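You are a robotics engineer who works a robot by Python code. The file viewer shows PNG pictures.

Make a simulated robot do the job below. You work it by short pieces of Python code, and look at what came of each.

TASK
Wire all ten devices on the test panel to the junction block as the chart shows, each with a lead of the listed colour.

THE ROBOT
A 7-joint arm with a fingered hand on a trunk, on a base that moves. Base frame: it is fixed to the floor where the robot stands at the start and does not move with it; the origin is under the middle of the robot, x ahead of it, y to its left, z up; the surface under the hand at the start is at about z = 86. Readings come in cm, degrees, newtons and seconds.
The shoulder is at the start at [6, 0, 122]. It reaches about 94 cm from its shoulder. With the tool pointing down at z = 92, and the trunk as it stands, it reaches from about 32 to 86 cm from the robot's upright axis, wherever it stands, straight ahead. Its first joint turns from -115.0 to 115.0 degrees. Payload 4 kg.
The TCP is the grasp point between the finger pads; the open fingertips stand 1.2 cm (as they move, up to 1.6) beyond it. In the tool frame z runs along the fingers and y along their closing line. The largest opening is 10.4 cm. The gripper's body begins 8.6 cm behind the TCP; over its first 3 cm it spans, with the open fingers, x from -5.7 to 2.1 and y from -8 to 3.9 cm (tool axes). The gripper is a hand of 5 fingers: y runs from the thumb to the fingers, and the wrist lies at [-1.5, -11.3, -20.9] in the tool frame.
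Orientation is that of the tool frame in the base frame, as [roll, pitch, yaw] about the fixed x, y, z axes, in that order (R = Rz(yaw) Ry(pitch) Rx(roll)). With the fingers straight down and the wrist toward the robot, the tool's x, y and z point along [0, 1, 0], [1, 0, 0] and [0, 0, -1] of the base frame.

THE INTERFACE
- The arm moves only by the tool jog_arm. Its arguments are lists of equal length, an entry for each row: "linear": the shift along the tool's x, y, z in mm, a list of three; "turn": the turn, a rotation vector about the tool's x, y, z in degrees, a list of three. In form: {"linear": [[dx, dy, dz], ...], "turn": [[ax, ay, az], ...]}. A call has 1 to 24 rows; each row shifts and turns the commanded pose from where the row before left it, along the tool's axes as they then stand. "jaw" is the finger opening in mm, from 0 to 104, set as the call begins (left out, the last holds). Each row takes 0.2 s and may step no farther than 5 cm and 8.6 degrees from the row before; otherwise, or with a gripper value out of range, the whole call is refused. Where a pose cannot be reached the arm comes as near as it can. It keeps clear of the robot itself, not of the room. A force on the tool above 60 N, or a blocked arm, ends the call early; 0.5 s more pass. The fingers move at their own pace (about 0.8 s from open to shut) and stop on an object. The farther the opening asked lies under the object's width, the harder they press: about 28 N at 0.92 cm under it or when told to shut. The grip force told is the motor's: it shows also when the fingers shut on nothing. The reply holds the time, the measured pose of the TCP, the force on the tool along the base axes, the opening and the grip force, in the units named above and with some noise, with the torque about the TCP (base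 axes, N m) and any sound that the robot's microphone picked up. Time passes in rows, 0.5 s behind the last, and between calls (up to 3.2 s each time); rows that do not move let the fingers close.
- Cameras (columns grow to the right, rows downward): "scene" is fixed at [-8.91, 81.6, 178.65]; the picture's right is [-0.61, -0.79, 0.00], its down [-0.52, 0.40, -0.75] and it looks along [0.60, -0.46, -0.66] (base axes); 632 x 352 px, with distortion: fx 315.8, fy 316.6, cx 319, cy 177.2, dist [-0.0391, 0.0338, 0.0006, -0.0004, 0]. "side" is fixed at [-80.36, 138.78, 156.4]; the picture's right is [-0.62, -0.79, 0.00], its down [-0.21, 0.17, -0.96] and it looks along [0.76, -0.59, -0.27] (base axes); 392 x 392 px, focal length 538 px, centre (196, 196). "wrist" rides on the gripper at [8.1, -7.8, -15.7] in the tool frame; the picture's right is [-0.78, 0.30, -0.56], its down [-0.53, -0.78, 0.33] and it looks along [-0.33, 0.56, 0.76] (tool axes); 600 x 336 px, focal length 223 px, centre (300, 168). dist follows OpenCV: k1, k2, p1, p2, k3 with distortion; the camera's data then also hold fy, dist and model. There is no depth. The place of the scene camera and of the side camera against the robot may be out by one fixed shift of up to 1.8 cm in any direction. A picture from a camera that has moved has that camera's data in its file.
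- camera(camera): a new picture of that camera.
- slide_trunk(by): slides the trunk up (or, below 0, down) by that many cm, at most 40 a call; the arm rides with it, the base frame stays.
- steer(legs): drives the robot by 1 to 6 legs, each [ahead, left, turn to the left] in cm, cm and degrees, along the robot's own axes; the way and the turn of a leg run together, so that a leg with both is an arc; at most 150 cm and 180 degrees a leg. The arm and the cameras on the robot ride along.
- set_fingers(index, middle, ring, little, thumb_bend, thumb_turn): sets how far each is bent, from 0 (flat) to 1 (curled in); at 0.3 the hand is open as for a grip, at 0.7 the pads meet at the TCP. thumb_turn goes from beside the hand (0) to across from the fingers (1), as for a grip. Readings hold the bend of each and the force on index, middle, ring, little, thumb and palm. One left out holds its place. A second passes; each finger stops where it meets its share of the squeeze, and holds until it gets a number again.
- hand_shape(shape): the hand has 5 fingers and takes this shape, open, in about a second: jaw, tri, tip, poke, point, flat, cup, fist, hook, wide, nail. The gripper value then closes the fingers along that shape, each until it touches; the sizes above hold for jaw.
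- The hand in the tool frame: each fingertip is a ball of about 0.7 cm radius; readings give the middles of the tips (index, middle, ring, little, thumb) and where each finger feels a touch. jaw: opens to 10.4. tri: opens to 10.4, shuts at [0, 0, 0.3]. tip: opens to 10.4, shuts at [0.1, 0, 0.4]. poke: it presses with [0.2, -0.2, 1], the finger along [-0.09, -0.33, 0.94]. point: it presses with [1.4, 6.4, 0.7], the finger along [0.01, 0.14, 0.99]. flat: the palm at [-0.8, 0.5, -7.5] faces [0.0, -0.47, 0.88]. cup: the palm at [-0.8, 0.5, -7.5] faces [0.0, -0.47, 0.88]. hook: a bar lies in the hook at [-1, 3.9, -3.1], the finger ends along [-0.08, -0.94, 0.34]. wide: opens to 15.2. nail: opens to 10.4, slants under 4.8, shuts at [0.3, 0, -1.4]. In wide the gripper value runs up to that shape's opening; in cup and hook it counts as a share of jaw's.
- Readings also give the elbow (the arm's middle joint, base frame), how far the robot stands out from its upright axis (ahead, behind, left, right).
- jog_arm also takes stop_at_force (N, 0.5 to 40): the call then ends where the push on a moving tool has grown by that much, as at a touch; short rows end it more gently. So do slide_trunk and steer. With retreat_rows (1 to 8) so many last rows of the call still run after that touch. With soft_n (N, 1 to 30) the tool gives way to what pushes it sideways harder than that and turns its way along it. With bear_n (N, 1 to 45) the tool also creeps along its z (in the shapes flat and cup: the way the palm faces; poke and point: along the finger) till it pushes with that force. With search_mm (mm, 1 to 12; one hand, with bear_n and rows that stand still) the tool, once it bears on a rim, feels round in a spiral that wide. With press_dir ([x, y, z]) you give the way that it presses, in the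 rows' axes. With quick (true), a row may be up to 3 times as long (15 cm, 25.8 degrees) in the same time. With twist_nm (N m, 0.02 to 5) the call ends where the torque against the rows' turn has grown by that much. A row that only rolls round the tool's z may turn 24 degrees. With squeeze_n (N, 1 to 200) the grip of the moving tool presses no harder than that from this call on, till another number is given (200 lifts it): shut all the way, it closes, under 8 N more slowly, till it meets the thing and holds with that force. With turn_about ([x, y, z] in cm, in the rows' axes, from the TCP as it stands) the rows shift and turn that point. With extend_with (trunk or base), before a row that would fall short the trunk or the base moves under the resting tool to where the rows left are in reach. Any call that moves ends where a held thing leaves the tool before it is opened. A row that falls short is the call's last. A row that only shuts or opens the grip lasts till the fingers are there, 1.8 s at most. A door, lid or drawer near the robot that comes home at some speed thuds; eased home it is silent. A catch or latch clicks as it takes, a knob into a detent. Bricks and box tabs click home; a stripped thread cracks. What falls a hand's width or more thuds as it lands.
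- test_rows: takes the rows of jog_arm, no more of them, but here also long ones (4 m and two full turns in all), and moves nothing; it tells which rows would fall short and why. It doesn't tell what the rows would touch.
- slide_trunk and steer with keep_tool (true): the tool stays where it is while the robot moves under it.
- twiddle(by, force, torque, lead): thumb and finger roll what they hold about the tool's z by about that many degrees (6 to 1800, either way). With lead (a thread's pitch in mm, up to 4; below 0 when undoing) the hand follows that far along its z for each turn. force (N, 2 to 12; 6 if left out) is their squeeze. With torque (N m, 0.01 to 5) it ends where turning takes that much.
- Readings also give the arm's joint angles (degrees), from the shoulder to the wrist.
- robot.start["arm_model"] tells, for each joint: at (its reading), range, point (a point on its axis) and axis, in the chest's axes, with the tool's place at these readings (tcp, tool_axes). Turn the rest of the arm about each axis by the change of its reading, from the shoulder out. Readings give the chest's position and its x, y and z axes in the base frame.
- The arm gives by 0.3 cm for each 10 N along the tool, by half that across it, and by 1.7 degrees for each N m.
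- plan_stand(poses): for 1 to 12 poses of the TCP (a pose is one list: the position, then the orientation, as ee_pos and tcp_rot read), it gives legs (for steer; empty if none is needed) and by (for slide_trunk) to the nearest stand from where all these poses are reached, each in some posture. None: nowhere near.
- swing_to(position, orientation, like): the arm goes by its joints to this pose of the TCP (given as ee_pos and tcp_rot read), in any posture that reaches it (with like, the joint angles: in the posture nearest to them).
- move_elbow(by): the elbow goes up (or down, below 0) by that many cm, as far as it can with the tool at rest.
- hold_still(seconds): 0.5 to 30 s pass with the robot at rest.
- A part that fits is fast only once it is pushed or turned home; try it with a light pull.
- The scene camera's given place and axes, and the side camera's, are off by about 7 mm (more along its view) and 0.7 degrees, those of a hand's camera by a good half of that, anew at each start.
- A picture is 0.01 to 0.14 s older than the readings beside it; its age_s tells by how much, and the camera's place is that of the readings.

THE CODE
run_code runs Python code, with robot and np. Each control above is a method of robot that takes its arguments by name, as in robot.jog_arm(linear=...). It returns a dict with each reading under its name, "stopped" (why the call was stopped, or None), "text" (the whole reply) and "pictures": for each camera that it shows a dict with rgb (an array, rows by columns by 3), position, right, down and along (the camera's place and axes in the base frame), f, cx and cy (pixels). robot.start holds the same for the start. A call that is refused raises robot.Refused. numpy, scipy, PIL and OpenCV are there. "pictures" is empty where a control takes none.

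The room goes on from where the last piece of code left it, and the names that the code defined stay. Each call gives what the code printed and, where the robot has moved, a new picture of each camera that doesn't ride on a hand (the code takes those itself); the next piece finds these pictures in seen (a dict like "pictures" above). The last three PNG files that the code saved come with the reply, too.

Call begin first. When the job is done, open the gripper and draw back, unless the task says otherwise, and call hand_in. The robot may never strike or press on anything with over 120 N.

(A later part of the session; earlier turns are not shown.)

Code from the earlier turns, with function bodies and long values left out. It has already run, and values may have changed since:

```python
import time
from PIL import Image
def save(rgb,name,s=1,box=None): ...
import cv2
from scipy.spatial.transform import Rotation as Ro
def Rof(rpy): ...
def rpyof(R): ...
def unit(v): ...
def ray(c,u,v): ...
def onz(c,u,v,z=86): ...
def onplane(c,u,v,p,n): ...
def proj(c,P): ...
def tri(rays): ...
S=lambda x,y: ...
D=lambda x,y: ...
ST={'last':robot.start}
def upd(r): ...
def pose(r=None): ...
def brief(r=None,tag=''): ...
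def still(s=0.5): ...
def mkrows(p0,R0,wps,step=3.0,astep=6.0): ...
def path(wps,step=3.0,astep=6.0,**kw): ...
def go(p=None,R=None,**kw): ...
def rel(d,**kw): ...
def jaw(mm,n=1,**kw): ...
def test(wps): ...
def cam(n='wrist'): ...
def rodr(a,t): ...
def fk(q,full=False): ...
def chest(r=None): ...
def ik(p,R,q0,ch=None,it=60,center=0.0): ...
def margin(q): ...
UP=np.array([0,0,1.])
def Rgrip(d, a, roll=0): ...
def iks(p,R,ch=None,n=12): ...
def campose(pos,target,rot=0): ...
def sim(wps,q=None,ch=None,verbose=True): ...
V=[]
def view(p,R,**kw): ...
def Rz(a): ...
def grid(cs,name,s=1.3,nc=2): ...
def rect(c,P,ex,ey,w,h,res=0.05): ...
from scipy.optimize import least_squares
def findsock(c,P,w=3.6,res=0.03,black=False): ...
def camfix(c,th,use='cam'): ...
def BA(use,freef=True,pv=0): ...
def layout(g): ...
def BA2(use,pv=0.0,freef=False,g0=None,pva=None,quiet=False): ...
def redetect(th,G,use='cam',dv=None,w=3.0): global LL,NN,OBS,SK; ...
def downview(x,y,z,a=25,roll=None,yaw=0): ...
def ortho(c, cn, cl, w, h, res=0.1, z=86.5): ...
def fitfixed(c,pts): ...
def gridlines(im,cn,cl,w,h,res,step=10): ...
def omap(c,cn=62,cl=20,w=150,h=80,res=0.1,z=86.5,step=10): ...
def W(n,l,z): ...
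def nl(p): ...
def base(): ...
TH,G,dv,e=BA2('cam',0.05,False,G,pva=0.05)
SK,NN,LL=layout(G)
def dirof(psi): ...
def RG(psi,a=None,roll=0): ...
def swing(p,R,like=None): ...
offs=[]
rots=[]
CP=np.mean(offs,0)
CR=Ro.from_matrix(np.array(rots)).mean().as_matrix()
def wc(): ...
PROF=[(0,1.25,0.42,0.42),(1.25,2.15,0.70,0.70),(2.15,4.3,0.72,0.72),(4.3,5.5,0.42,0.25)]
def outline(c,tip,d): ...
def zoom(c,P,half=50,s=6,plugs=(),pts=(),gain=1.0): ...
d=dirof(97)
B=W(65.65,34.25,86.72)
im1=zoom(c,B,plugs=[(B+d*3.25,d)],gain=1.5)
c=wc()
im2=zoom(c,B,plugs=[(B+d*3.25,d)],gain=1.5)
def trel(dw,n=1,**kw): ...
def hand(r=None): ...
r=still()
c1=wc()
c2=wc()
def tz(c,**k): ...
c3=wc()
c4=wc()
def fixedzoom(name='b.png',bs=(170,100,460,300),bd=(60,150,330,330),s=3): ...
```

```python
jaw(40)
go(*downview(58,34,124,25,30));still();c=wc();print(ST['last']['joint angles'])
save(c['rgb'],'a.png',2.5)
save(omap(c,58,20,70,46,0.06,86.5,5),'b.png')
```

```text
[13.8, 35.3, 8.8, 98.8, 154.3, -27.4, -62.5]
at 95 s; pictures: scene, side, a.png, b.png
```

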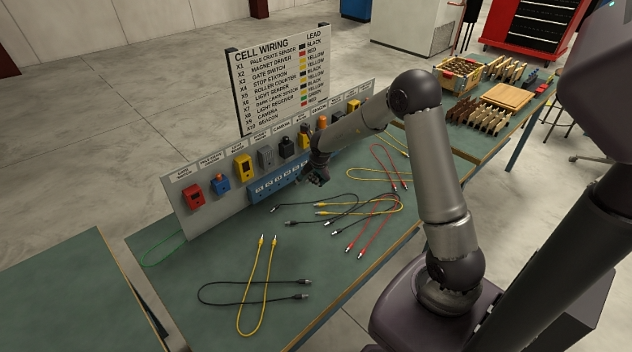

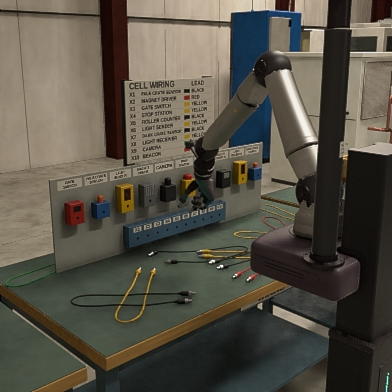

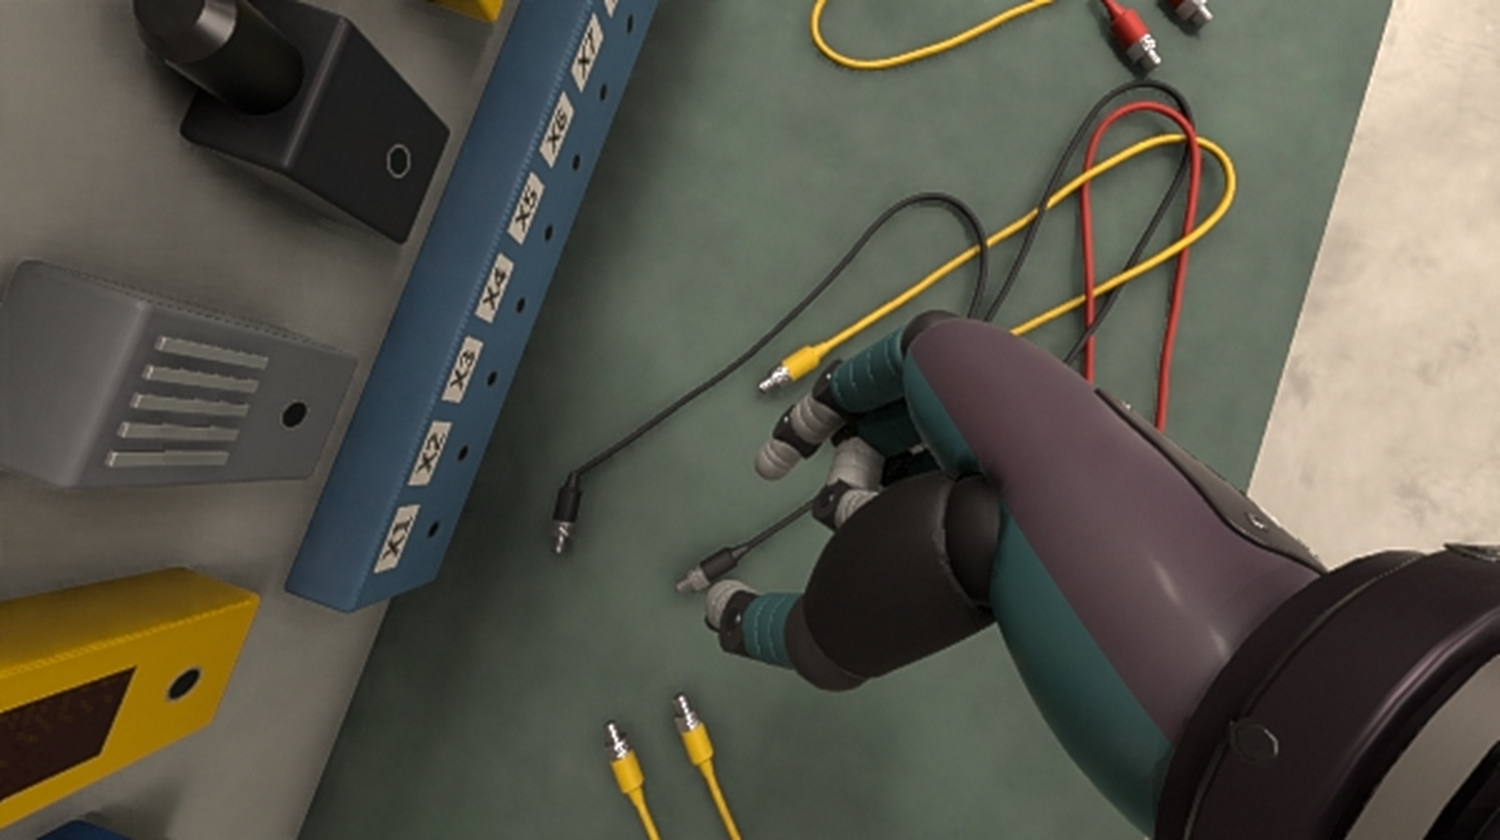

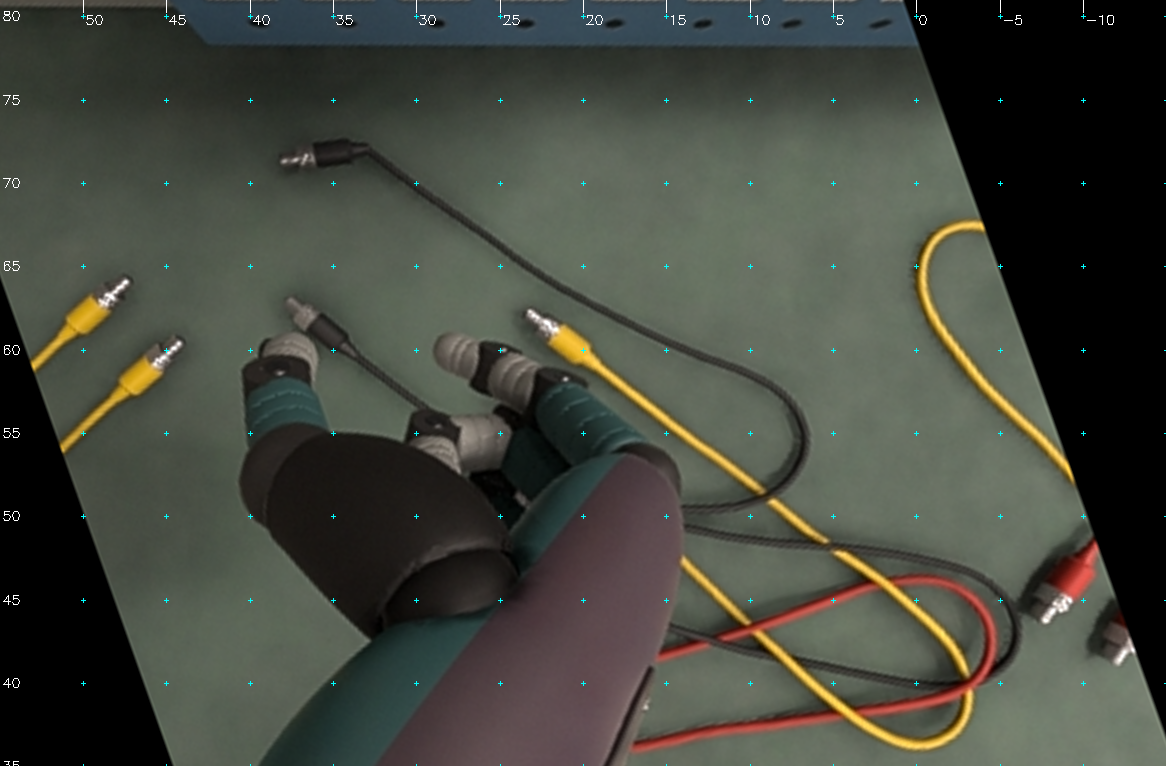

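```python
from scipy.optimize import minimize
from scipy import ndimage as ndi
PARTS=[(0,1.25,0.42),(1.25,2.15,0.70),(2.15,4.3,0.72),(4.3,5.3,0.33)]
def raygrid(c,x0,y0,w,h,ss=2):
    xs=x0+(np.arange(w*ss)+0.5)/ss;ys=y0+(np.arange(h*ss)+0.5)/ss
    X,Y=np.meshgrid((xs-c['cx'])/c['f'],(ys-c['cy'])/c['f'])
    D=c['along']+X[...,None]*c['right']+Y[...,None]*c['down']
    return D/np.linalg.norm(D,axis=2,keepdims=True)
def rplug(o,D,tip,d):
    # soft masks for metal and coloured parts
    e=-d;w=o-tip;ws=w@e;wp=w-ws*e
    Ds=D@e;A=1-Ds**2;Bq=D@wp
    t0=-Bq/A;dist2=np.maximum(wp@wp-Bq**2/A,0);dist=np.sqrt(dist2);s0=ws+t0*Ds
    px=np.linalg.norm(w)/223*0.6
    ms=[];ts=[]
    sg=lambda x:np.clip(0.5+x/(2*px),0,1)
    for a,b,r in PARTS:
        h=np.sqrt(np.maximum(r*r-dist2,0)/A)*np.abs(Ds)
        ms.append(sg(r-dist)*sg(s0+h-a)*sg(b-(s0-h)))
    rear=Ds.mean()<0  # camera looks toward the tip: rear parts hide front parts
    col=np.maximum(ms[2],ms[3]);met=np.maximum(ms[0],ms[1])
    if rear: met=met*(1-col)
    else: col=col*(1-met)
    return met,col,dist,s0
def feats(rgb):
    f=rgb.astype(np.float32)+12
    return np.dstack([np.log(f.mean(2))*1.0,np.log(f[...,1]/f[...,0])*3.0,np.log(f[...,1]/f[...,2])*1.0])
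def fitplug(c,fun,x0,sig,smax=5.0,mask=None,starts=None,verbose=False):
    tip,d=fun(x0);uv=proj(c,np.array([tip+d*1.0,tip-d*(smax+0.5)]))
    m=int(223/np.linalg.norm(tip-c['position'])*2.6)+4
    x_0,y_0=np.maximum(np.floor(uv.min(0)-m),0).astype(int);x_1,y_1=np.minimum(np.ceil(uv.max(0)+m),(600,336)).astype(int)
    F=feats(c['rgb'][y_0:y_1,x_0:x_1]);D=raygrid(c,x_0,y_0,x_1-x_0,y_1-y_0,1)
    M=np.ones(F.shape[:2],bool) if mask is None else ~mask[y_0:y_1,x_0:x_1]
    def setup(x,wid):
        tip,d=fun(x);met,col,dist,s0=rplug(c['position'],D,tip,d)
        return M&(dist<wid)&(s0>-(wid-0.5))&(s0<smax)
    def cost(x,sel):
        tip,d=fun(x);met,col,dist,s0=rplug(c['position'],D[sel],tip,d)
        bg=1-met-col;Ds=D[sel]-D[sel].mean(0)
        A=np.c_[met,col,bg,bg*(Ds@c['right']),bg*(Ds@c['down'])];Y=F[sel].copy()
        co=np.linalg.solve(A.T@A+1e-6*np.eye(5),A.T@Y);E=Y-A@co
        E[:,0]*=0.6
        return np.mean(np.sqrt(0.004+(E**2).sum(1)))
    x=np.array(x0,float);sig=np.array(sig,float)
    for wid,sc_ in((2.0,1.0),(1.25,0.3)):
        sel=setup(x,wid);best=None
        S0=[x] if (starts is None or sc_<1) else [x+np.array(s)*sig for s in starts]
        for xs in S0:
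            s=minimize(lambda z:cost(xs+z*sig*sc_,sel),np.zeros(len(x)),method='Nelder-Mead',options=dict(initial_simplex=np.vstack([np.zeros(len(x)),np.eye(len(x))]),xatol=0.02,fatol=1e-5,maxfev=250))
            if best is None or s.fun<best[0]: best=(s.fun,xs+s.x*sig*sc_)
        x=best[1]
    return x,best[0]
ZP=86.74
def tfun(x): 
    d=dirof(x[2]);return W(x[0],x[1],ZP)+d*3.25,d
def findplug(c,n,l,psi,mask=None):
    return fitplug(c,tfun,[n,l,psi],[0.4,0.4,8],mask=mask,starts=[(0,0,0),(1,1,0),(-1,1,0),(1,-1,0),(-1,-1,0)])
t0=time.time();ims=[]
for g in [(71.8,35,100),(61.2,35.4,45),(60.3,21,52),(62.1,49.7,-45)]:
    x,f=findplug(c,*g);print(x,f);ims.append(zoom(c,tfun(x)[0]-tfun(x)[1]*2.5,30,6,plugs=[tfun(x)],gain=1.5))
print(time.time()-t0)
save(np.hstack(ims),'a.png')
for w in (30,24,20,17,14,10):
    r=jaw(w);r=still();print(w,r['gripper_width'],r['fingertips'][0],r['fingertips'][4],r['bend'])
jaw(28);
```

```text
[71.74 34.87 97.81] 0.12798508130331326
[60.96 35.24 51.09] 0.1307104008480416
[60.26 20.82 51.55] 0.1977680206568963
[ 62.07  49.61 -48.21] 0.19736384084057634
1.7403037548065186
30 2.99 [0.01, 2.19, 0.43] [0.01, -2.34, 0.33] [0.58, 0.93, 0.95, 0.96, 0.59, 1.0]
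24 2.44 [-0.05, 1.86, 0.44] [0.03, -1.98, 0.31] [0.6, 0.93, 0.95, 0.96, 0.61, 1.0]
20 2.15 [-0.02, 1.71, 0.46] [-0.04, -1.82, 0.3] [0.62, 0.93, 0.95, 0.96, 0.62, 1.0]
17 1.48 [0.05, 1.51, 0.47] [0.02, -1.59, 0.28] [0.63, 0.93, 0.95, 0.96, 0.64, 1.0]
14 1.39 [0.02, 1.43, 0.48] [-0.03, -1.5, 0.34] [0.63, 0.93, 0.95, 0.96, 0.64, 1.0]
10 1.06 [0.19, 1.18, 0.37] [0.01, -1.15, 0.33] [0.66, 0.93, 0.95, 0.96, 0.67, 1.0]
at 104 s; pictures: scene, side, a.png
```

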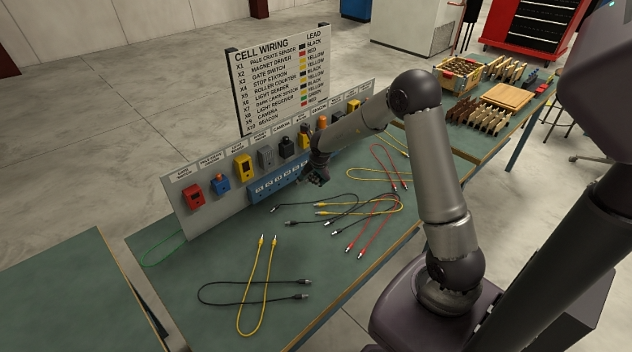

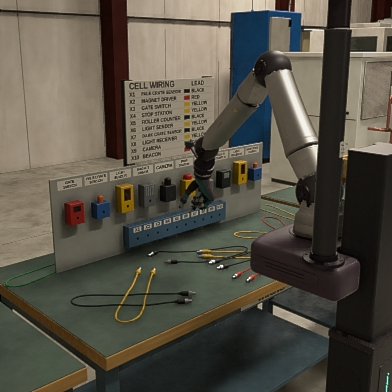

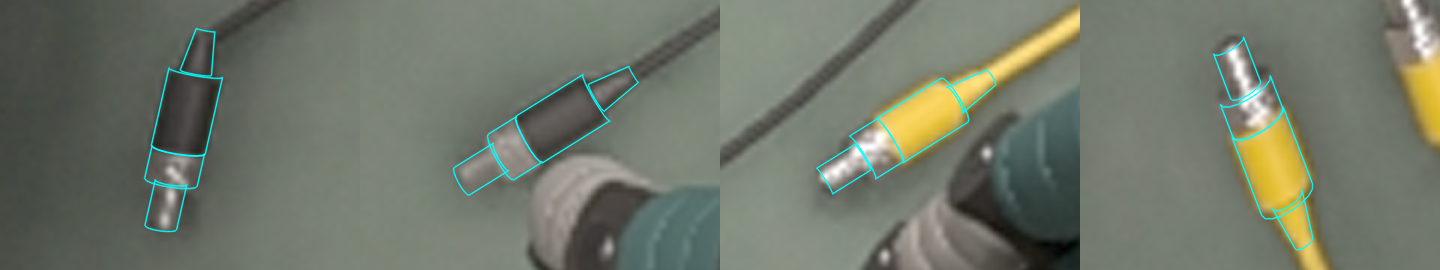

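```python
ROLL=-2.5
def tmove(dw,R1=None,step=1.0,**kw):
    # relative move of the commanded pose: shift dw (world), optional turn (world rotation matrix)
    p0,R0=pose();lin,tur=mkrows(p0,R0,[(p0+np.array(dw,float),R0 if R1 is None else R1@R0)],step,5)
    for i in range(0,len(lin),24):
        r=upd(robot.jog_arm(linear=lin[i:i+24],turn=tur[i:i+24],**kw))
        if r['stopped']: break
    return r
def tdir(v): return (pose()[1].T@np.array(v,float)).tolist()
def bear(dirw,f,n=4,**kw): return upd(robot.jog_arm(linear=[[0,0,0]]*n,turn=[[0,0,0]]*n,bear_n=f,press_dir=tdir(dirw),**kw))
def handmask(c):
    p,R=c['tool'];m=np.zeros((336,600),np.uint8);ft=ST['last']['fingertips']
    for k in(0,4):
        t=np.array(ft[k]);back=np.array([0,0.55 if k==0 else -0.55,-0.83])
        for s in np.arange(0,4.1,0.4):
            q=p+R@(t+back*s);uv=proj(c,q);rad=(0.85+0.12*s)*223/((q-c['position'])@c['along'])
            cv2.circle(m,(int(uv[0]),int(uv[1])),int(rad+0.5),1,-1)
    cv2.fillPoly(m,[np.array([(322,225),(335,205),(322,195),(345,150),(372,120),(600,200),(600,336),(380,336),(320,270)])],1)
    return m>0
def hover(g,a=None,h=2.5,sg=3.5,show='a.png'):
    d=dirof(g[2]);R=RG(g[2],a,ROLL)
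    go(W(g[0],g[1],ZP+h)+d*(3.25-sg-1.5),R,step=2);still();c=wc()
    x,f=findplug(c,*g,mask=handmask(c));print('plug',x,round(f,3))
    im=zoom(c,tfun(x)[0]-tfun(x)[1]*2.5,45,5,plugs=[tfun(x)],gain=1.5,pts=[c['tool'][0]+c['tool'][1]@np.array(ST['last']['fingertips'][k]) for k in(0,4)])
    return x,c,im
def descend(x,c,a=None,sg=3.5):
    d=dirof(x[2]);R=RG(x[2],a,ROLL);p,Rt=c['tool']
    tgt=W(x[0],x[1],0)+d*(3.25-sg)
    dw=tgt-p;dw[2]=0
    tmove(dw+UP*(88.2-p[2]),R@Rt.T)
    r=tmove(UP*-2.0,step=0.2,stop_at_force=3)
    print('touch',nl(pose()[0]),r['stopped'] and r['stopped'][:40])
    return r
go(W(58,33,98),RG(51,35,ROLL));print(ST['last']['joint angles'])
x,c,im=hover((60.96,35.24,51));descend(x,c)
r=bear(-UP,4,6,jaw=19);print(nl(pose()[0]),r['stopped']);hand()
c1=wc()
save(np.hstack([im,zoom(c1,tfun(x)[0]-tfun(x)[1]*2.5,45,5,plugs=[tfun(x)],gain=1.5)]),'a.png');print(r['text'])
```

```text
[-31.3, 59.3, -48.1, 117.1, 150.7, 45.6, -76.1]
plug [60.97 35.12 49.51] 0.164
touch [60.76 35.01 87.37] stopped in row 7: the force on the tool 
[60.88 35.13 87.1 ] None
  w 1.46 ff 0.4 [0.7, 0.0, 0.0, 0.0, 4.0, 0.0] tips [0.06, 1.37, 0.38] [-0.82, -0.4, -5.0] [0.17, -1.3, 0.24] F [-0.95 -0.71  4.3 ] 
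t: 114.2
ee_pos: [57.03, 41.08, 87.1]
tcp_rot: [177.0, -34.9, 57.2]
wrist_force: [-0.3, -0.9, 4.4]
mean force: [-0.87, -0.8, 4.3]
ft_torque: [0.04, 0.02, 0.03]
gripper_width: 1.46
finger_force: 0.4
shape: tip
bend: [0.63, 0.95, 0.97, 0.98, 0.64, 1.0]
finger forces: [0.7, 0.0, 0.0, 0.0, 4.0, 0.0]
fingertips: [[0.06, 1.37, 0.38], [-0.82, -0.4, -5.0], [-2.56, -0.71, -5.75], [-3.65, -0.81, -6.4], [0.17, -1.3, 0.24]]
touch: [[0.02, 0.79, 0.43], -, -, -, [-0.28, -1.31, 0.98]]
joint angles: [-45.2, 94.7, -60.4, 105.0, 163.8, 50.9, -48.0]
elbow: [23.51, 63.46, 119.14]
joints allow a turn about the tool's z of: [40.0, 0.0]
trunk travel left (down, up): [-79.8, 19.2]
robot x, y, heading: [-4.43, 36.11, 5.7]
stands out: [64.5, 27.6, 32.9, 27.6]
chest position: [-4.55, 35.89, 121.75]
chest axes: [[0.9948, 0.1017, -0.0012], [-0.1017, 0.9948, -0.0012], [0.001, 0.0013, 1.0]]
at 114 s; pictures: scene, side, a.png
```

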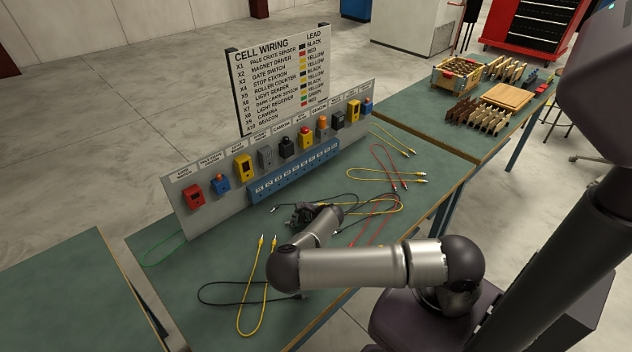

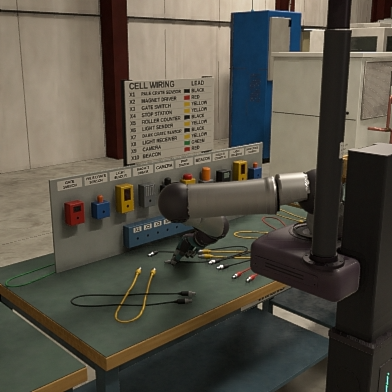

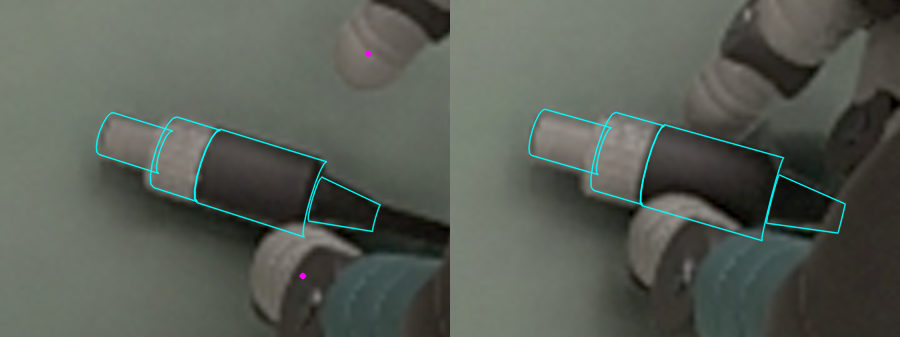

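```python
r=bear(-UP,4,6,jaw=0);print(nl(pose()[0]),r['stopped']);hand();print(r.get('touch'))
c1=wc()
tmove(UP*2.5,step=0.6);still();hand();print(ST['last'].get('touch'));c2=wc()
still(10);hand();c3=wc()
for s in(1,-1,-1,1):
    r=tmove([0,0,0],Rz(12*s));print(r['stopped']);hand()
print(ST['last'].get('touch'));c4=wc()
save(np.vstack([np.hstack([tz(c1,gain=1.5),tz(c2,gain=1.5)]),np.hstack([tz(c3,gain=1.5),tz(c4,gain=1.5)])]),'a.png')
```

```text
[60.82 35.22 87.21] None
  w 1.14 ff 27.4 [24.7, 0.1, 0.0, 0.0, 26.3, 0.0] tips [0.04, 1.13, 0.34] [-0.81, -0.33, -5.69] [0.2, -1.07, 0.21] F [-1.06 -0.12  3.93] 
[[0.14, 0.75, 0.37], None, None, None, [0.06, -0.57, 0.22]]
  w 1.1 ff 27.3 [23.9, 0.1, 0.1, 0.1, 24.5, 0.0] tips [0.04, 1.13, 0.34] [-0.83, -0.26, -5.88] [0.16, -1.06, 0.22] F [ 0.25 -0.09  0.07] 
[[0.05, 0.74, 0.46], None, None, None, [0.08, -0.54, 0.32]]
  w 1.1 ff 28.3 [24.2, 0.0, 0.0, 0.1, 24.7, 0.0] tips [0.04, 1.13, 0.34] [-0.83, -0.26, -5.88] [0.2, -1.04, 0.16] F [-0.02  0.   -0.17] 
None
  w 1.1 ff 28.3 [24.3, 0.0, 0.1, 0.1, 24.6, 0.1] tips [0.04, 1.13, 0.34] [-0.83, -0.26, -5.88] [0.2, -1.04, 0.16] F [-0.75 -0.43 -0.2 ] 
None
  w 1.1 ff 27.7 [24.1, 0.0, 0.0, 0.0, 24.6, 0.1] tips [0.04, 1.13, 0.34] [-0.83, -0.26, -5.88] [0.2, -1.04, 0.16] F [ 0.13  0.29 -0.7 ] 
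None
  w 1.1 ff 27.9 [24.1, 0.0, 0.0, 0.1, 24.5, 0.1] tips [0.04, 1.13, 0.34] [-0.83, -0.26, -5.88] [0.2, -1.04, 0.16] F [-0.29 -0.88 -0.3 ] 
None
  w 1.1 ff 27.9 [24.2, 0.0, 0.1, 0.0, 24.3, 0.0] tips [0.04, 1.13, 0.34] [-0.83, -0.26, -5.88] [0.2, -1.04, 0.16] F [-0.1   0.01  0.  ] 
[[0.13, 0.81, 0.39], None, None, None, [0.13, -0.57, 0.37]]
at 132 s; pictures: scene, side, a.png
```

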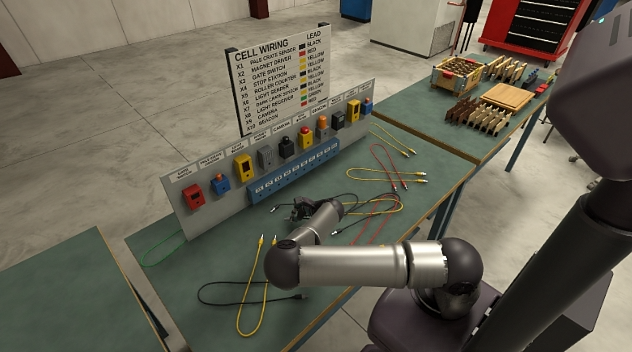

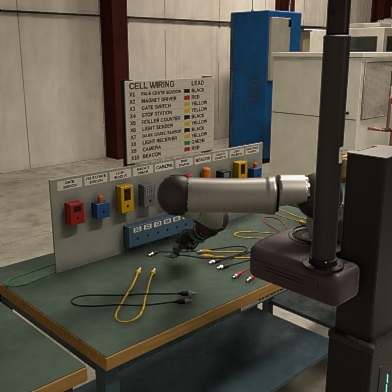

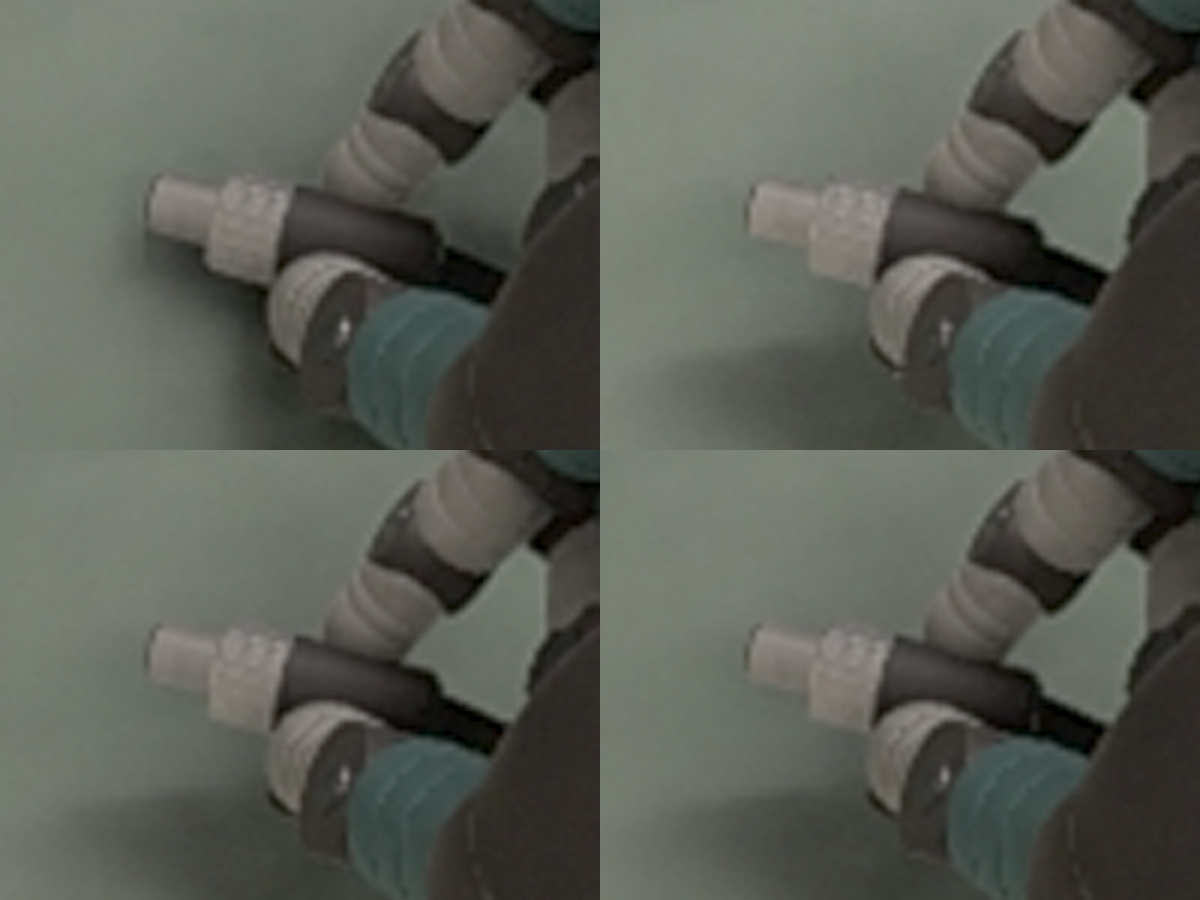

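```python
def inhand_from_table(c,x):
    x2,f=fitplug(c,tfun,x,[0.15,0.15,4],smax=4.3,mask=handmask2(c))
    tip,d=tfun(x2);p,R=c['tool']
    return R.T@(tip-p),R.T@d,x2,f
def handmask2(c):
    p,R=c['tool'];m=np.zeros((336,600),np.uint8)
    for t,back,r0 in(((0.05,1.35,0.35),(0,0.55,-0.83),0.55),((0.15,-1.1,0.2),(0,-0.55,-0.83),0.92)):
        for s in np.arange(0,4.1,0.4):
            q=p+R@(np.array(t)+np.array(back)*s);uv=proj(c,q);rad=(r0+0.12*s)*223/((q-c['position'])@c['along'])
            cv2.circle(m,(int(uv[0]),int(uv[1])),int(rad+0.5),1,-1)
    cv2.fillPoly(m,[np.array([(322,225),(335,205),(322,195),(345,150),(372,120),(600,200),(600,336),(380,336),(320,270)])],1)
    return m>0
tT,dT,x2,f=inhand_from_table(c1,x);print(tT,dT,x2,f,nl(c1['tool'][0]), 'pinch centre',tT-dT*3.3)
def inhand_update(c,tT,dT):
    p,R=c['tool'];sT=unit(np.cross([0,0,1],dT));sT=unit(np.array([0,1,0])-dT*dT[1])
    def fun(x):
        d=unit(dT+sT*np.radians(x[2]));return p+R@(tT-dT*2.0+dT*x[0]+sT*x[1]+d*2.0),R@d
    x,f=fitplug(c,fun,[0,0,0],[0.12,0.12,3],smax=4.3,mask=handmask2(c))
    tip,d=fun(x);return R.T@(tip-p),R.T@d,x,f
def held(c,tT,dT):
    p,R=c['tool'];return p+R@tT,R@dT
for cc in(c2,c3,c4): print(inhand_update(cc,tT,dT))
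def insR(dT,a=35,roll=0):
    R=RG(0,a,roll);d=R@dT
    ax=np.cross(d,NN);return rodr(unit(ax),np.arcsin(np.linalg.norm(ax)))@R if np.linalg.norm(ax)>1e-6 else R
Ri=insR(dT);pi_=SK['X5']-NN*3-Ri@tT;print(nl(pi_))
print(test([(W(61,33,94),pose()[1]),(W(64,24,94),Ri),(pi_,Ri)]))
save(np.hstack([tz(c1,gain=1.5,plugs=[held(c1,tT,dT)]),tz(c4,gain=1.5,plugs=[held(c4,tT,dT)])]),'a.png')
```

```text
[ 2.54 -0.04  2.24] [ 0.82 -0.01  0.57] [61.   35.21 50.3 ] 0.15711199478701712 [60.91 35.13 87.12] pinch centre [-0.16 -0.    0.35]
(array([ 2.51, -0.13,  2.22]), array([ 0.82, -0.04,  0.57]), array([-0.03, -0.04, -1.44]), np.float64(0.1374249609645907))
(array([ 2.55, -0.03,  2.25]), array([ 0.82, -0.01,  0.57]), array([ 0.01, -0.  ,  0.2 ]), np.float64(0.1333080546729227))
(array([ 2.55, -0.04,  2.25]), array([ 0.82, -0.01,  0.57]), array([ 0.01, -0.01,  0.05]), np.float64(0.13686396807506612))
[70.73 19.55 92.01]
every row is in reach
fingertips at the last pose, as now bent (base frame): [[68.8, 25.5, 91.7], [64.4, 26.5, 96.3], [62.6, 26.5, 95.9], [61.4, 26.5, 95.6], [68.7, 27.7, 91.9]]
at 132 s; pictures: scene, side, a.png
```

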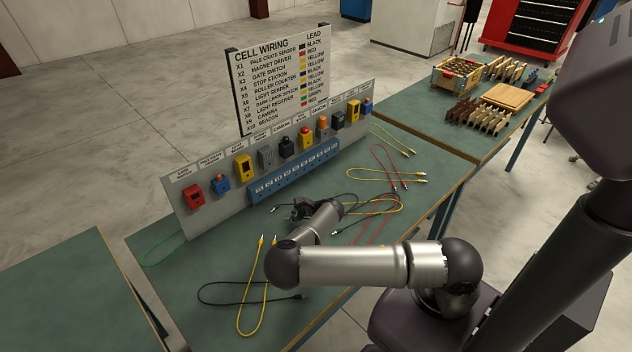

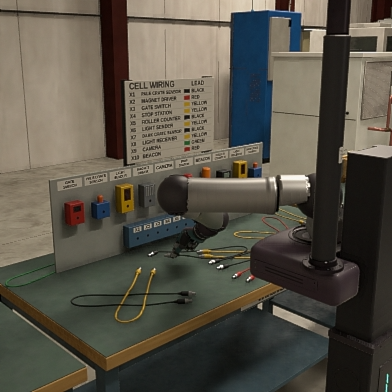

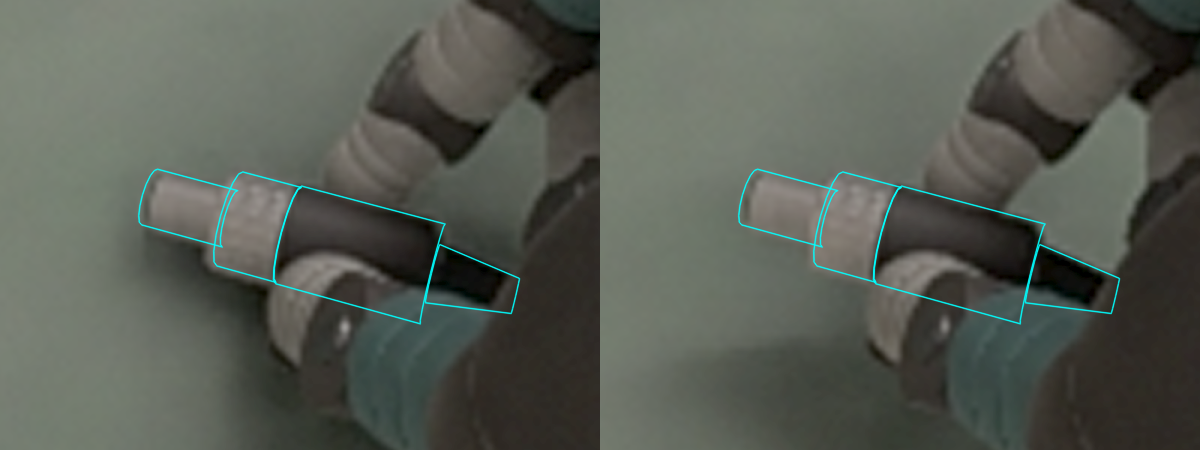

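```python
tmove(UP*3)
r=upd(robot.move_elbow(by=20));print(r['joint angles'],nl(np.array(r['elbow'])),r['stopped']);hand()
r=path([(W(64,24,94),Ri)],step=1.5,astep=4);print(r['joint angles'],nl(np.array(r['elbow'])));hand()
r=path([(pi_,Ri)],step=1.0,stop_at_force=5);print(r['joint angles'],nl(np.array(r['elbow'])));still();hand()
c=wc();t2,d2,xx,f=inhand_update(c,tT,dT);print(xx,f)
save(c['rgb'],'a.png',2.5);save(tz(c,gain=1.5,plugs=[held(c,t2,d2)],pts=[SK['X5']],half=70,s=6),'b.png');fixedzoom('c.png')
```

```text
[-20.3, 58.7, -29.6, 109.9, 164.2, 37.3, -95.5] [ 33.01  46.41 139.03] None
  w 1.1 ff 28.1 [23.9, 0.0, 0.1, 0.0, 24.1, 0.0] tips [0.04, 1.13, 0.34] [-0.83, -0.26, -5.88] [0.2, -1.04, 0.16] F [0.53 0.25 0.1 ] 
[-33.3, 70.5, -47.5, 95.0, 155.7, -6.0, -33.1] [ 32.35  54.31 133.26]
  w 1.1 ff 27.9 [23.5, 0.1, 0.0, 0.1, 23.4, 0.0] tips [0.04, 1.13, 0.34] [-0.83, -0.26, -5.88] [0.2, -1.04, 0.16] F [0.21 1.08 0.3 ] 
[-17.4, 72.0, -36.8, 78.1, 139.0, -13.0, -26.6] [ 36.81  45.92 132.39]
  w 1.09 ff 28.2 [22.7, 0.0, 0.1, 0.0, 22.1, 0.1] tips [0.04, 1.13, 0.34] [-0.83, -0.26, -5.88] [0.2, -1.04, 0.16] F [ 0.03  0.19 -0.31] 
[-0.06  0.05  1.45] 0.18852276922410766
at 142 s; pictures: scene, side, a.png, b.png, c.png
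```

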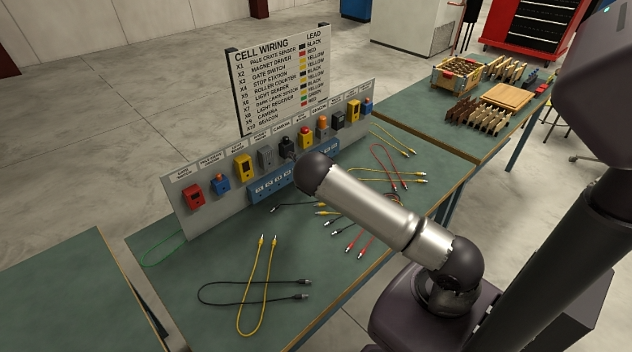

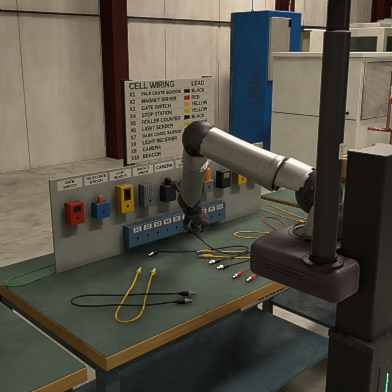

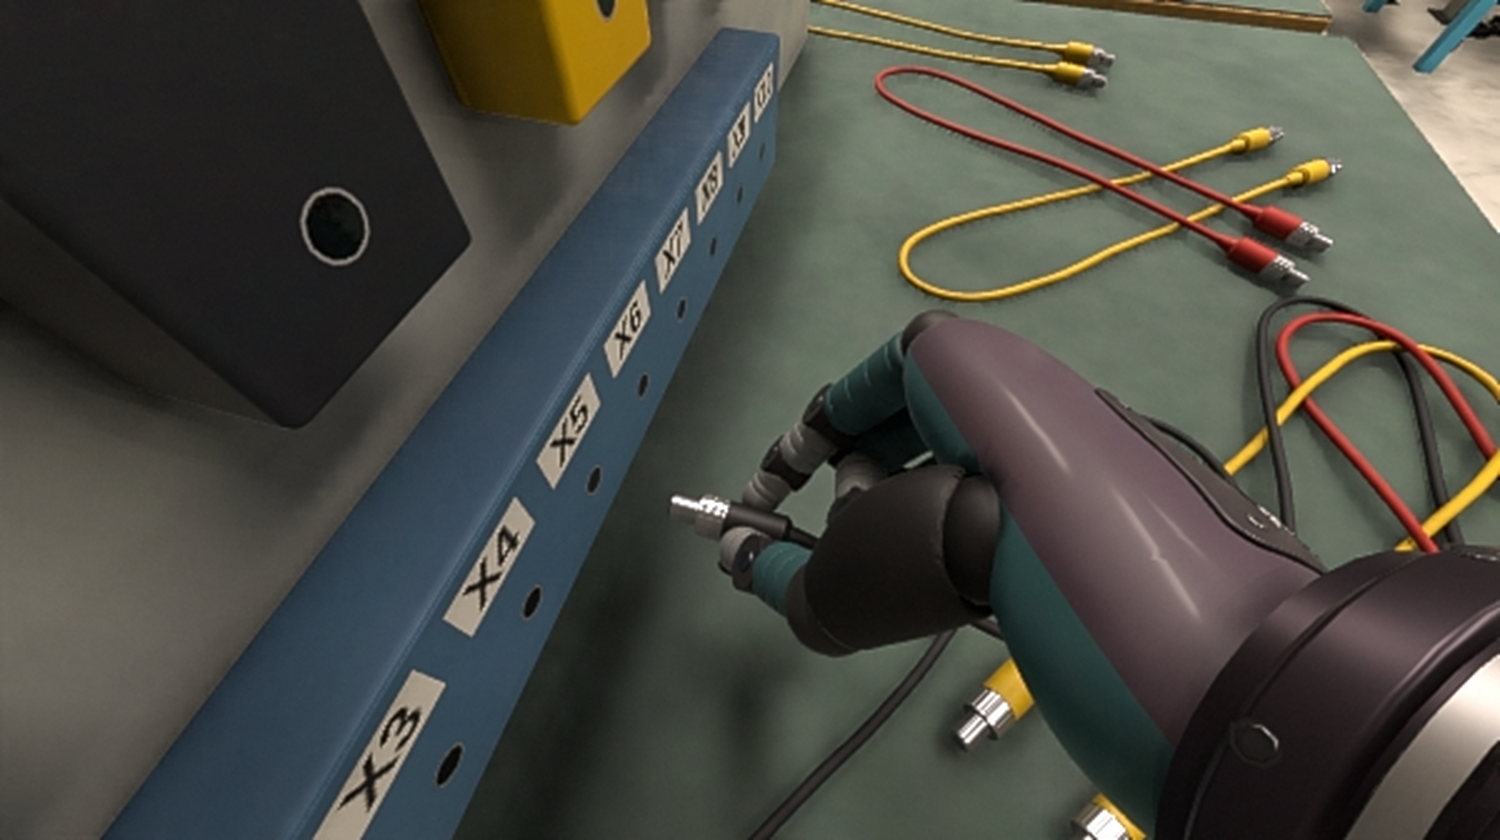

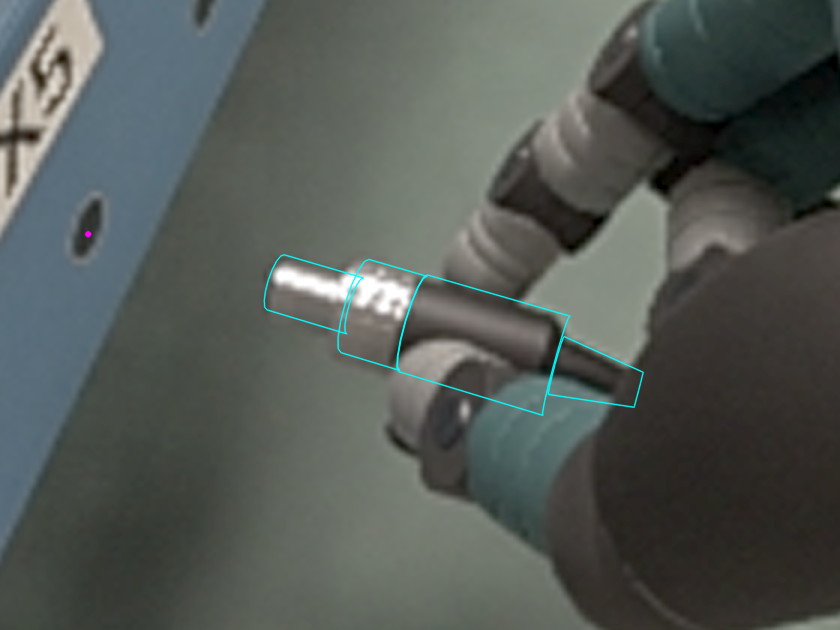

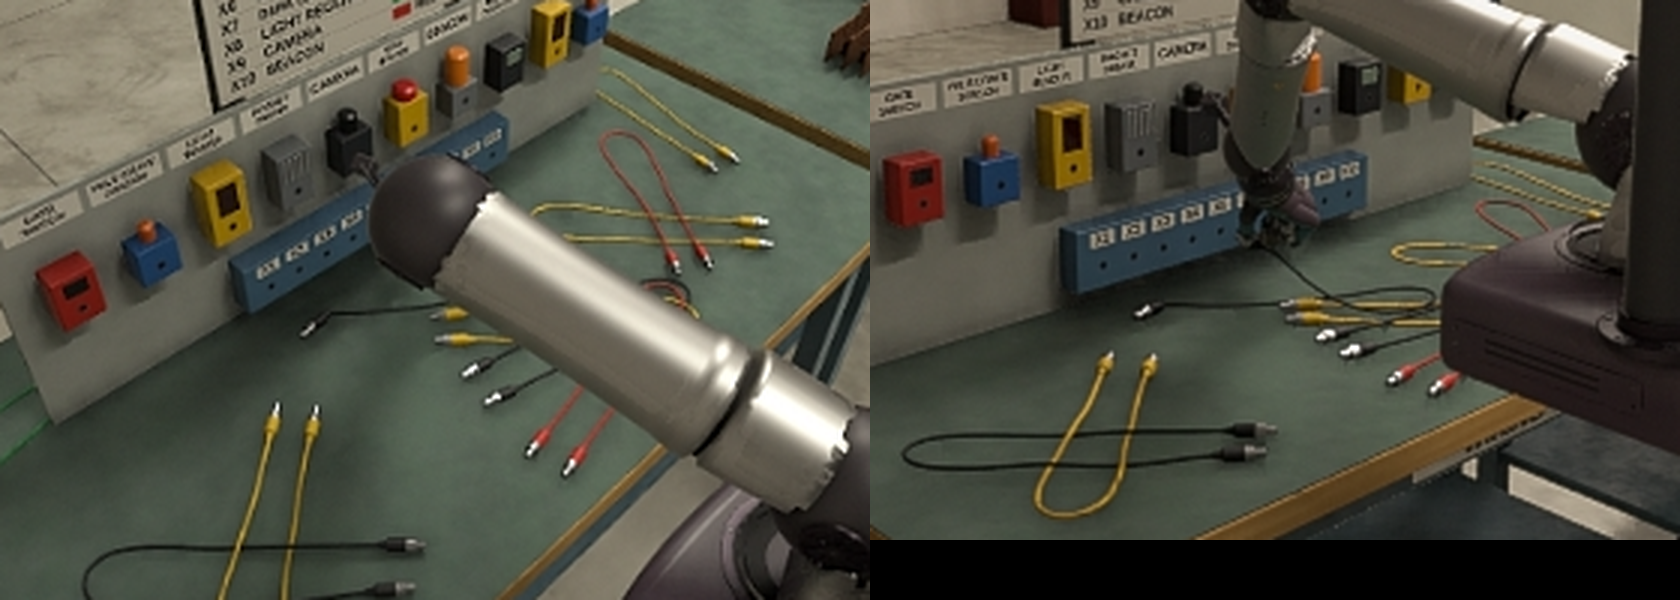

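```python
def feats(rgb):
    f=rgb.astype(np.float32)+12;L=np.log(f.mean(2));L=np.minimum(L,np.median(L)+0.25)
    return np.dstack([L*0.7,np.log(f[...,1]/f[...,0])*4.0,np.log(f[...,1]/f[...,2])*1.0])
PARTS=[(0,1.25,0.43),(1.25,2.17,0.75),(2.17,4.3,0.73),(4.3,5.3,0.33)]
PROF=[(0,1.25,0.43,0.43),(1.25,2.17,0.75,0.75),(2.17,4.3,0.73,0.73),(4.3,5.5,0.42,0.25)]
FILLED=set()
def localize(c,verbose=True,skip=()):
    ob=[];hm=handmask2(c)
    for n,P in SK.items():
        if n in FILLED or n in skip: continue
        d=P-c['position']
        if d@c['along']<2 or np.linalg.norm(d)>32: continue
        u,v=proj(c,P)
        if not(10<u<590 and 10<v<326) or hm[int(v),int(u)]: continue
        if unit(d)@NN<0.17: continue
        uv,s,Q=findsock(c,P,3.0,black=n in('roller','camera'))
        if s>(0.55 if n in('roller','camera') else 0.75): ob.append((n,uv,s))
    if not ob: print('no sockets');return c
    def res(x):
        cc=camfix(c,np.r_[x,0]);return np.r_[np.concatenate([(proj(cc,SK[n])-uv)/(0.25+3/np.linalg.norm(SK[n]-c['position'])) for n,uv,s in ob]),x[:3]/0.1,x[3:]/0.12]
    s=least_squares(res,np.zeros(6),loss='soft_l1');cc=camfix(c,np.r_[s.x,0])
    R0_=np.c_[c['right'],c['down'],c['along']];R1_=np.c_[cc['right'],cc['down'],cc['along']];dR=R1_@R0_.T
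    p,R=c['tool'];cc['tool']=(cc['position']+dR@(p-c['position']),dR@R)
    if verbose: print(' loc',[(n,round(s_,2)) for n,uv,s_ in ob],'shift',nl(cc['tool'][0]-p),'res',np.abs(s.fun[:-6]).max().round(1))
    return cc
for cc in(c1,c2,c3,c4,c): print(inhand_update(cc,tT,dT)[2:])
tT,dT,x2,f=inhand_from_table(c1,x);print(tT,dT)
def align(name,tT,dT,gap,c=None,upd_=True,off=(0,0)):
    c=c or wc();c=localize(c)
    t2,d2,xx,f=inhand_update(c,tT,dT) if upd_ else (tT,dT,0,0)
    tip,d=held(c,t2,d2);e=nl(tip-SK[name]);print(' tip-socket',e,'dir',np.degrees(nl(d)[1:]),'inhand',xx,round(f,3))
    ax=np.cross(d,NN);dR=rodr(unit(ax),np.arcsin(np.linalg.norm(ax)))
    p,R=c['tool'];pn=SK[name]-NN*gap+LL*off[0]+UP*off[1]-dR@R@t2
    return c,t2,d2,pn-p,dR,e
c,t2,d2,dw,dR,e=align('X5',tT,dT,0.6,c)
tmove(dw,dR,step=0.5,stop_at_force=4);still();hand()
c,t3,d3,dw,dR,e=align('X5',t2,d2,0.6)
save(tz(c,gain=1.5,plugs=[held(c,t3,d3)],pts=[SK['X5']],half=60,s=7),'b.png')
```

```text
(array([ 0.  , -0.01,  0.12]), np.float64(0.1460345180460145))
(array([-0.02, -0.04, -1.12]), np.float64(0.13777744943798348))
(array([ 0.01, -0.01,  0.72]), np.float64(0.13203351661414853))
(array([ 0.01, -0.02,  0.41]), np.float64(0.13585981283034404))
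(array([ 0.04, -0.  ,  1.85]), np.float64(0.13632414331928394))
[ 2.54 -0.05  2.24] [ 0.82 -0.01  0.57]
 loc [('X3', 0.93), ('X4', 0.93), ('X5', 0.93), ('camera', 0.78), ('X6', 0.94), ('X7', 0.92), ('X8', 0.97)] shift [ 0.02  0.02 -0.12] res 0.3
 tip-socket [-2.97  0.11  0.07] dir [-1.66 -0.11] inhand [0.04 0.01 1.49] 0.136
  w 1.09 ff 28.0 [21.7, 0.0, 0.0, 0.0, 21.2, 0.1] tips [0.04, 1.13, 0.34] [-0.83, -0.26, -5.88] [0.28, -0.93, 0.23] F [-0.21  0.17 -0.29] 
 loc [('X3', 0.92), ('X4', 0.94), ('X5', 0.9), ('camera', 0.79), ('X6', 0.93), ('X7', 0.96), ('X8', 0.96)] shift [0.06 0.06 0.07] res 0.9
 tip-socket [-0.76 -0.13  0.01] dir [-3.3   0.32] inhand [-0.19 -0.02  2.97] 0.214
at 144 s; pictures: scene, side, b.png
```

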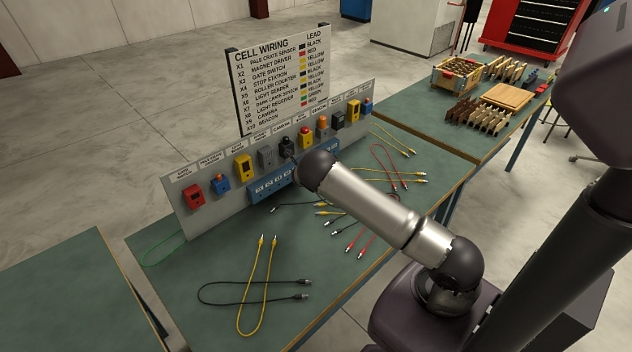

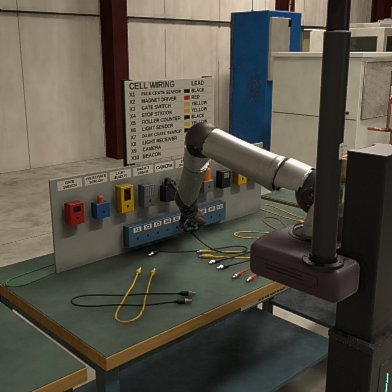

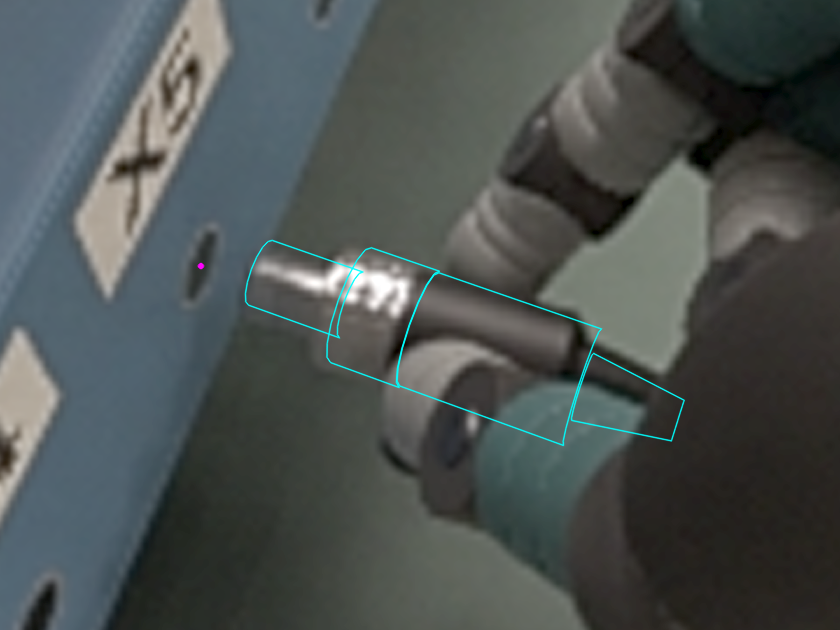

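```python
c,_,_,dw,dR,e=align('X5',t2,d2,0.5,c,upd_=False)
tmove(dw);pA=pose()[0]
log=[]
for i in range(10):
    r=trel(NN*0.2,2,stop_at_force=8);r2=still()
    print(i,nl(pose()[0]-pA),nl(np.array(r2['mean force'])),r['stopped'] and r['stopped'][:30],r.get('sound'),r2['finger forces'])
    if r['stopped'] or -np.array(r2['mean force'])@NN>5: print(r['text']);break
c=localize(wc());save(tz(c,gain=1.5,plugs=[held(c,t2,d2)],pts=[SK['X5']],half=60,s=7),'b.png');print(nl(held(c,t2,d2)[0]-SK['X5']))
```

```text
loc [('X3', 0.92), ('X4', 0.93), ('X5', 0.9), ('camera', 0.78), ('X6', 0.92), ('X7', 0.96), ('X8', 0.96)] shift [0.   0.01 0.01] res 0.8
 tip-socket [-0.56 -0.04  0.02] dir [-0.31  0.31] inhand 0 0
0 [ 0.25  0.15 -0.05] [0.3  0.18 0.11] None None [0.0, 0.1, 0.0, 0.0, 0.0, 0.0]
1 [ 0.27  0.13 -0.02] [ 0.11 -0.    0.34] stopped in row 1: the held thi None [0.1, 0.0, 0.1, 0.1, 0.0, 0.1]
t: 147.2
ee_pos: [71.25, 26.81, 92.0]
tcp_rot: [-179.9, -35.3, 6.5]
wrist_force: [-0.5, 0.6, 0.4]
ft_torque: [0.01, 0.02, 0.0]
gripper_width: 0.0
finger_force: 28.3
shape: tip
bend: [0.76, 0.96, 0.98, 0.99, 0.73, 1.0]
finger forces: [0.1, 0.0, 0.1, 0.1, 0.0, 0.1]
fingertips: [[0.47, -1.1, -0.42], [-0.91, -0.24, -5.24], [-2.5, -0.69, -5.94], [-3.63, -0.58, -6.59], [-0.68, 0.77, -0.31]]
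joint angles: [-13.5, 73.1, -33.4, 71.7, 137.8, -15.5, -29.2]
elbow: [32.87, 47.44, 131.88]
joints allow a turn about the tool's z of: [270.0, -40.0]
trunk travel left (down, up): [-79.6, 19.4]
robot x, y, heading: [-4.43, 36.12, 5.7]
stands out: [75.8, 27.6, 27.6, 27.6]
chest position: [-4.42, 35.85, 121.54]
chest axes: [[0.9948, 0.1017, -0.0022], [-0.1017, 0.9948, -0.0007], [0.0021, 0.0009, 1.0]]
stopped in row 1: the held thing left the tool; the commanded pose is now the measured one
 loc [('X3', 0.9), ('X4', 0.91), ('X5', 0.9), ('camera', 0.72), ('X6', 0.92), ('X7', 0.96), ('X8', 0.94), ('X9', 0.87)] shift [-0.14  0.13 -0.07] res 0.8
[-0.22 -0.04 -0.01]
at 148 s; pictures: scene, side, b.png
```

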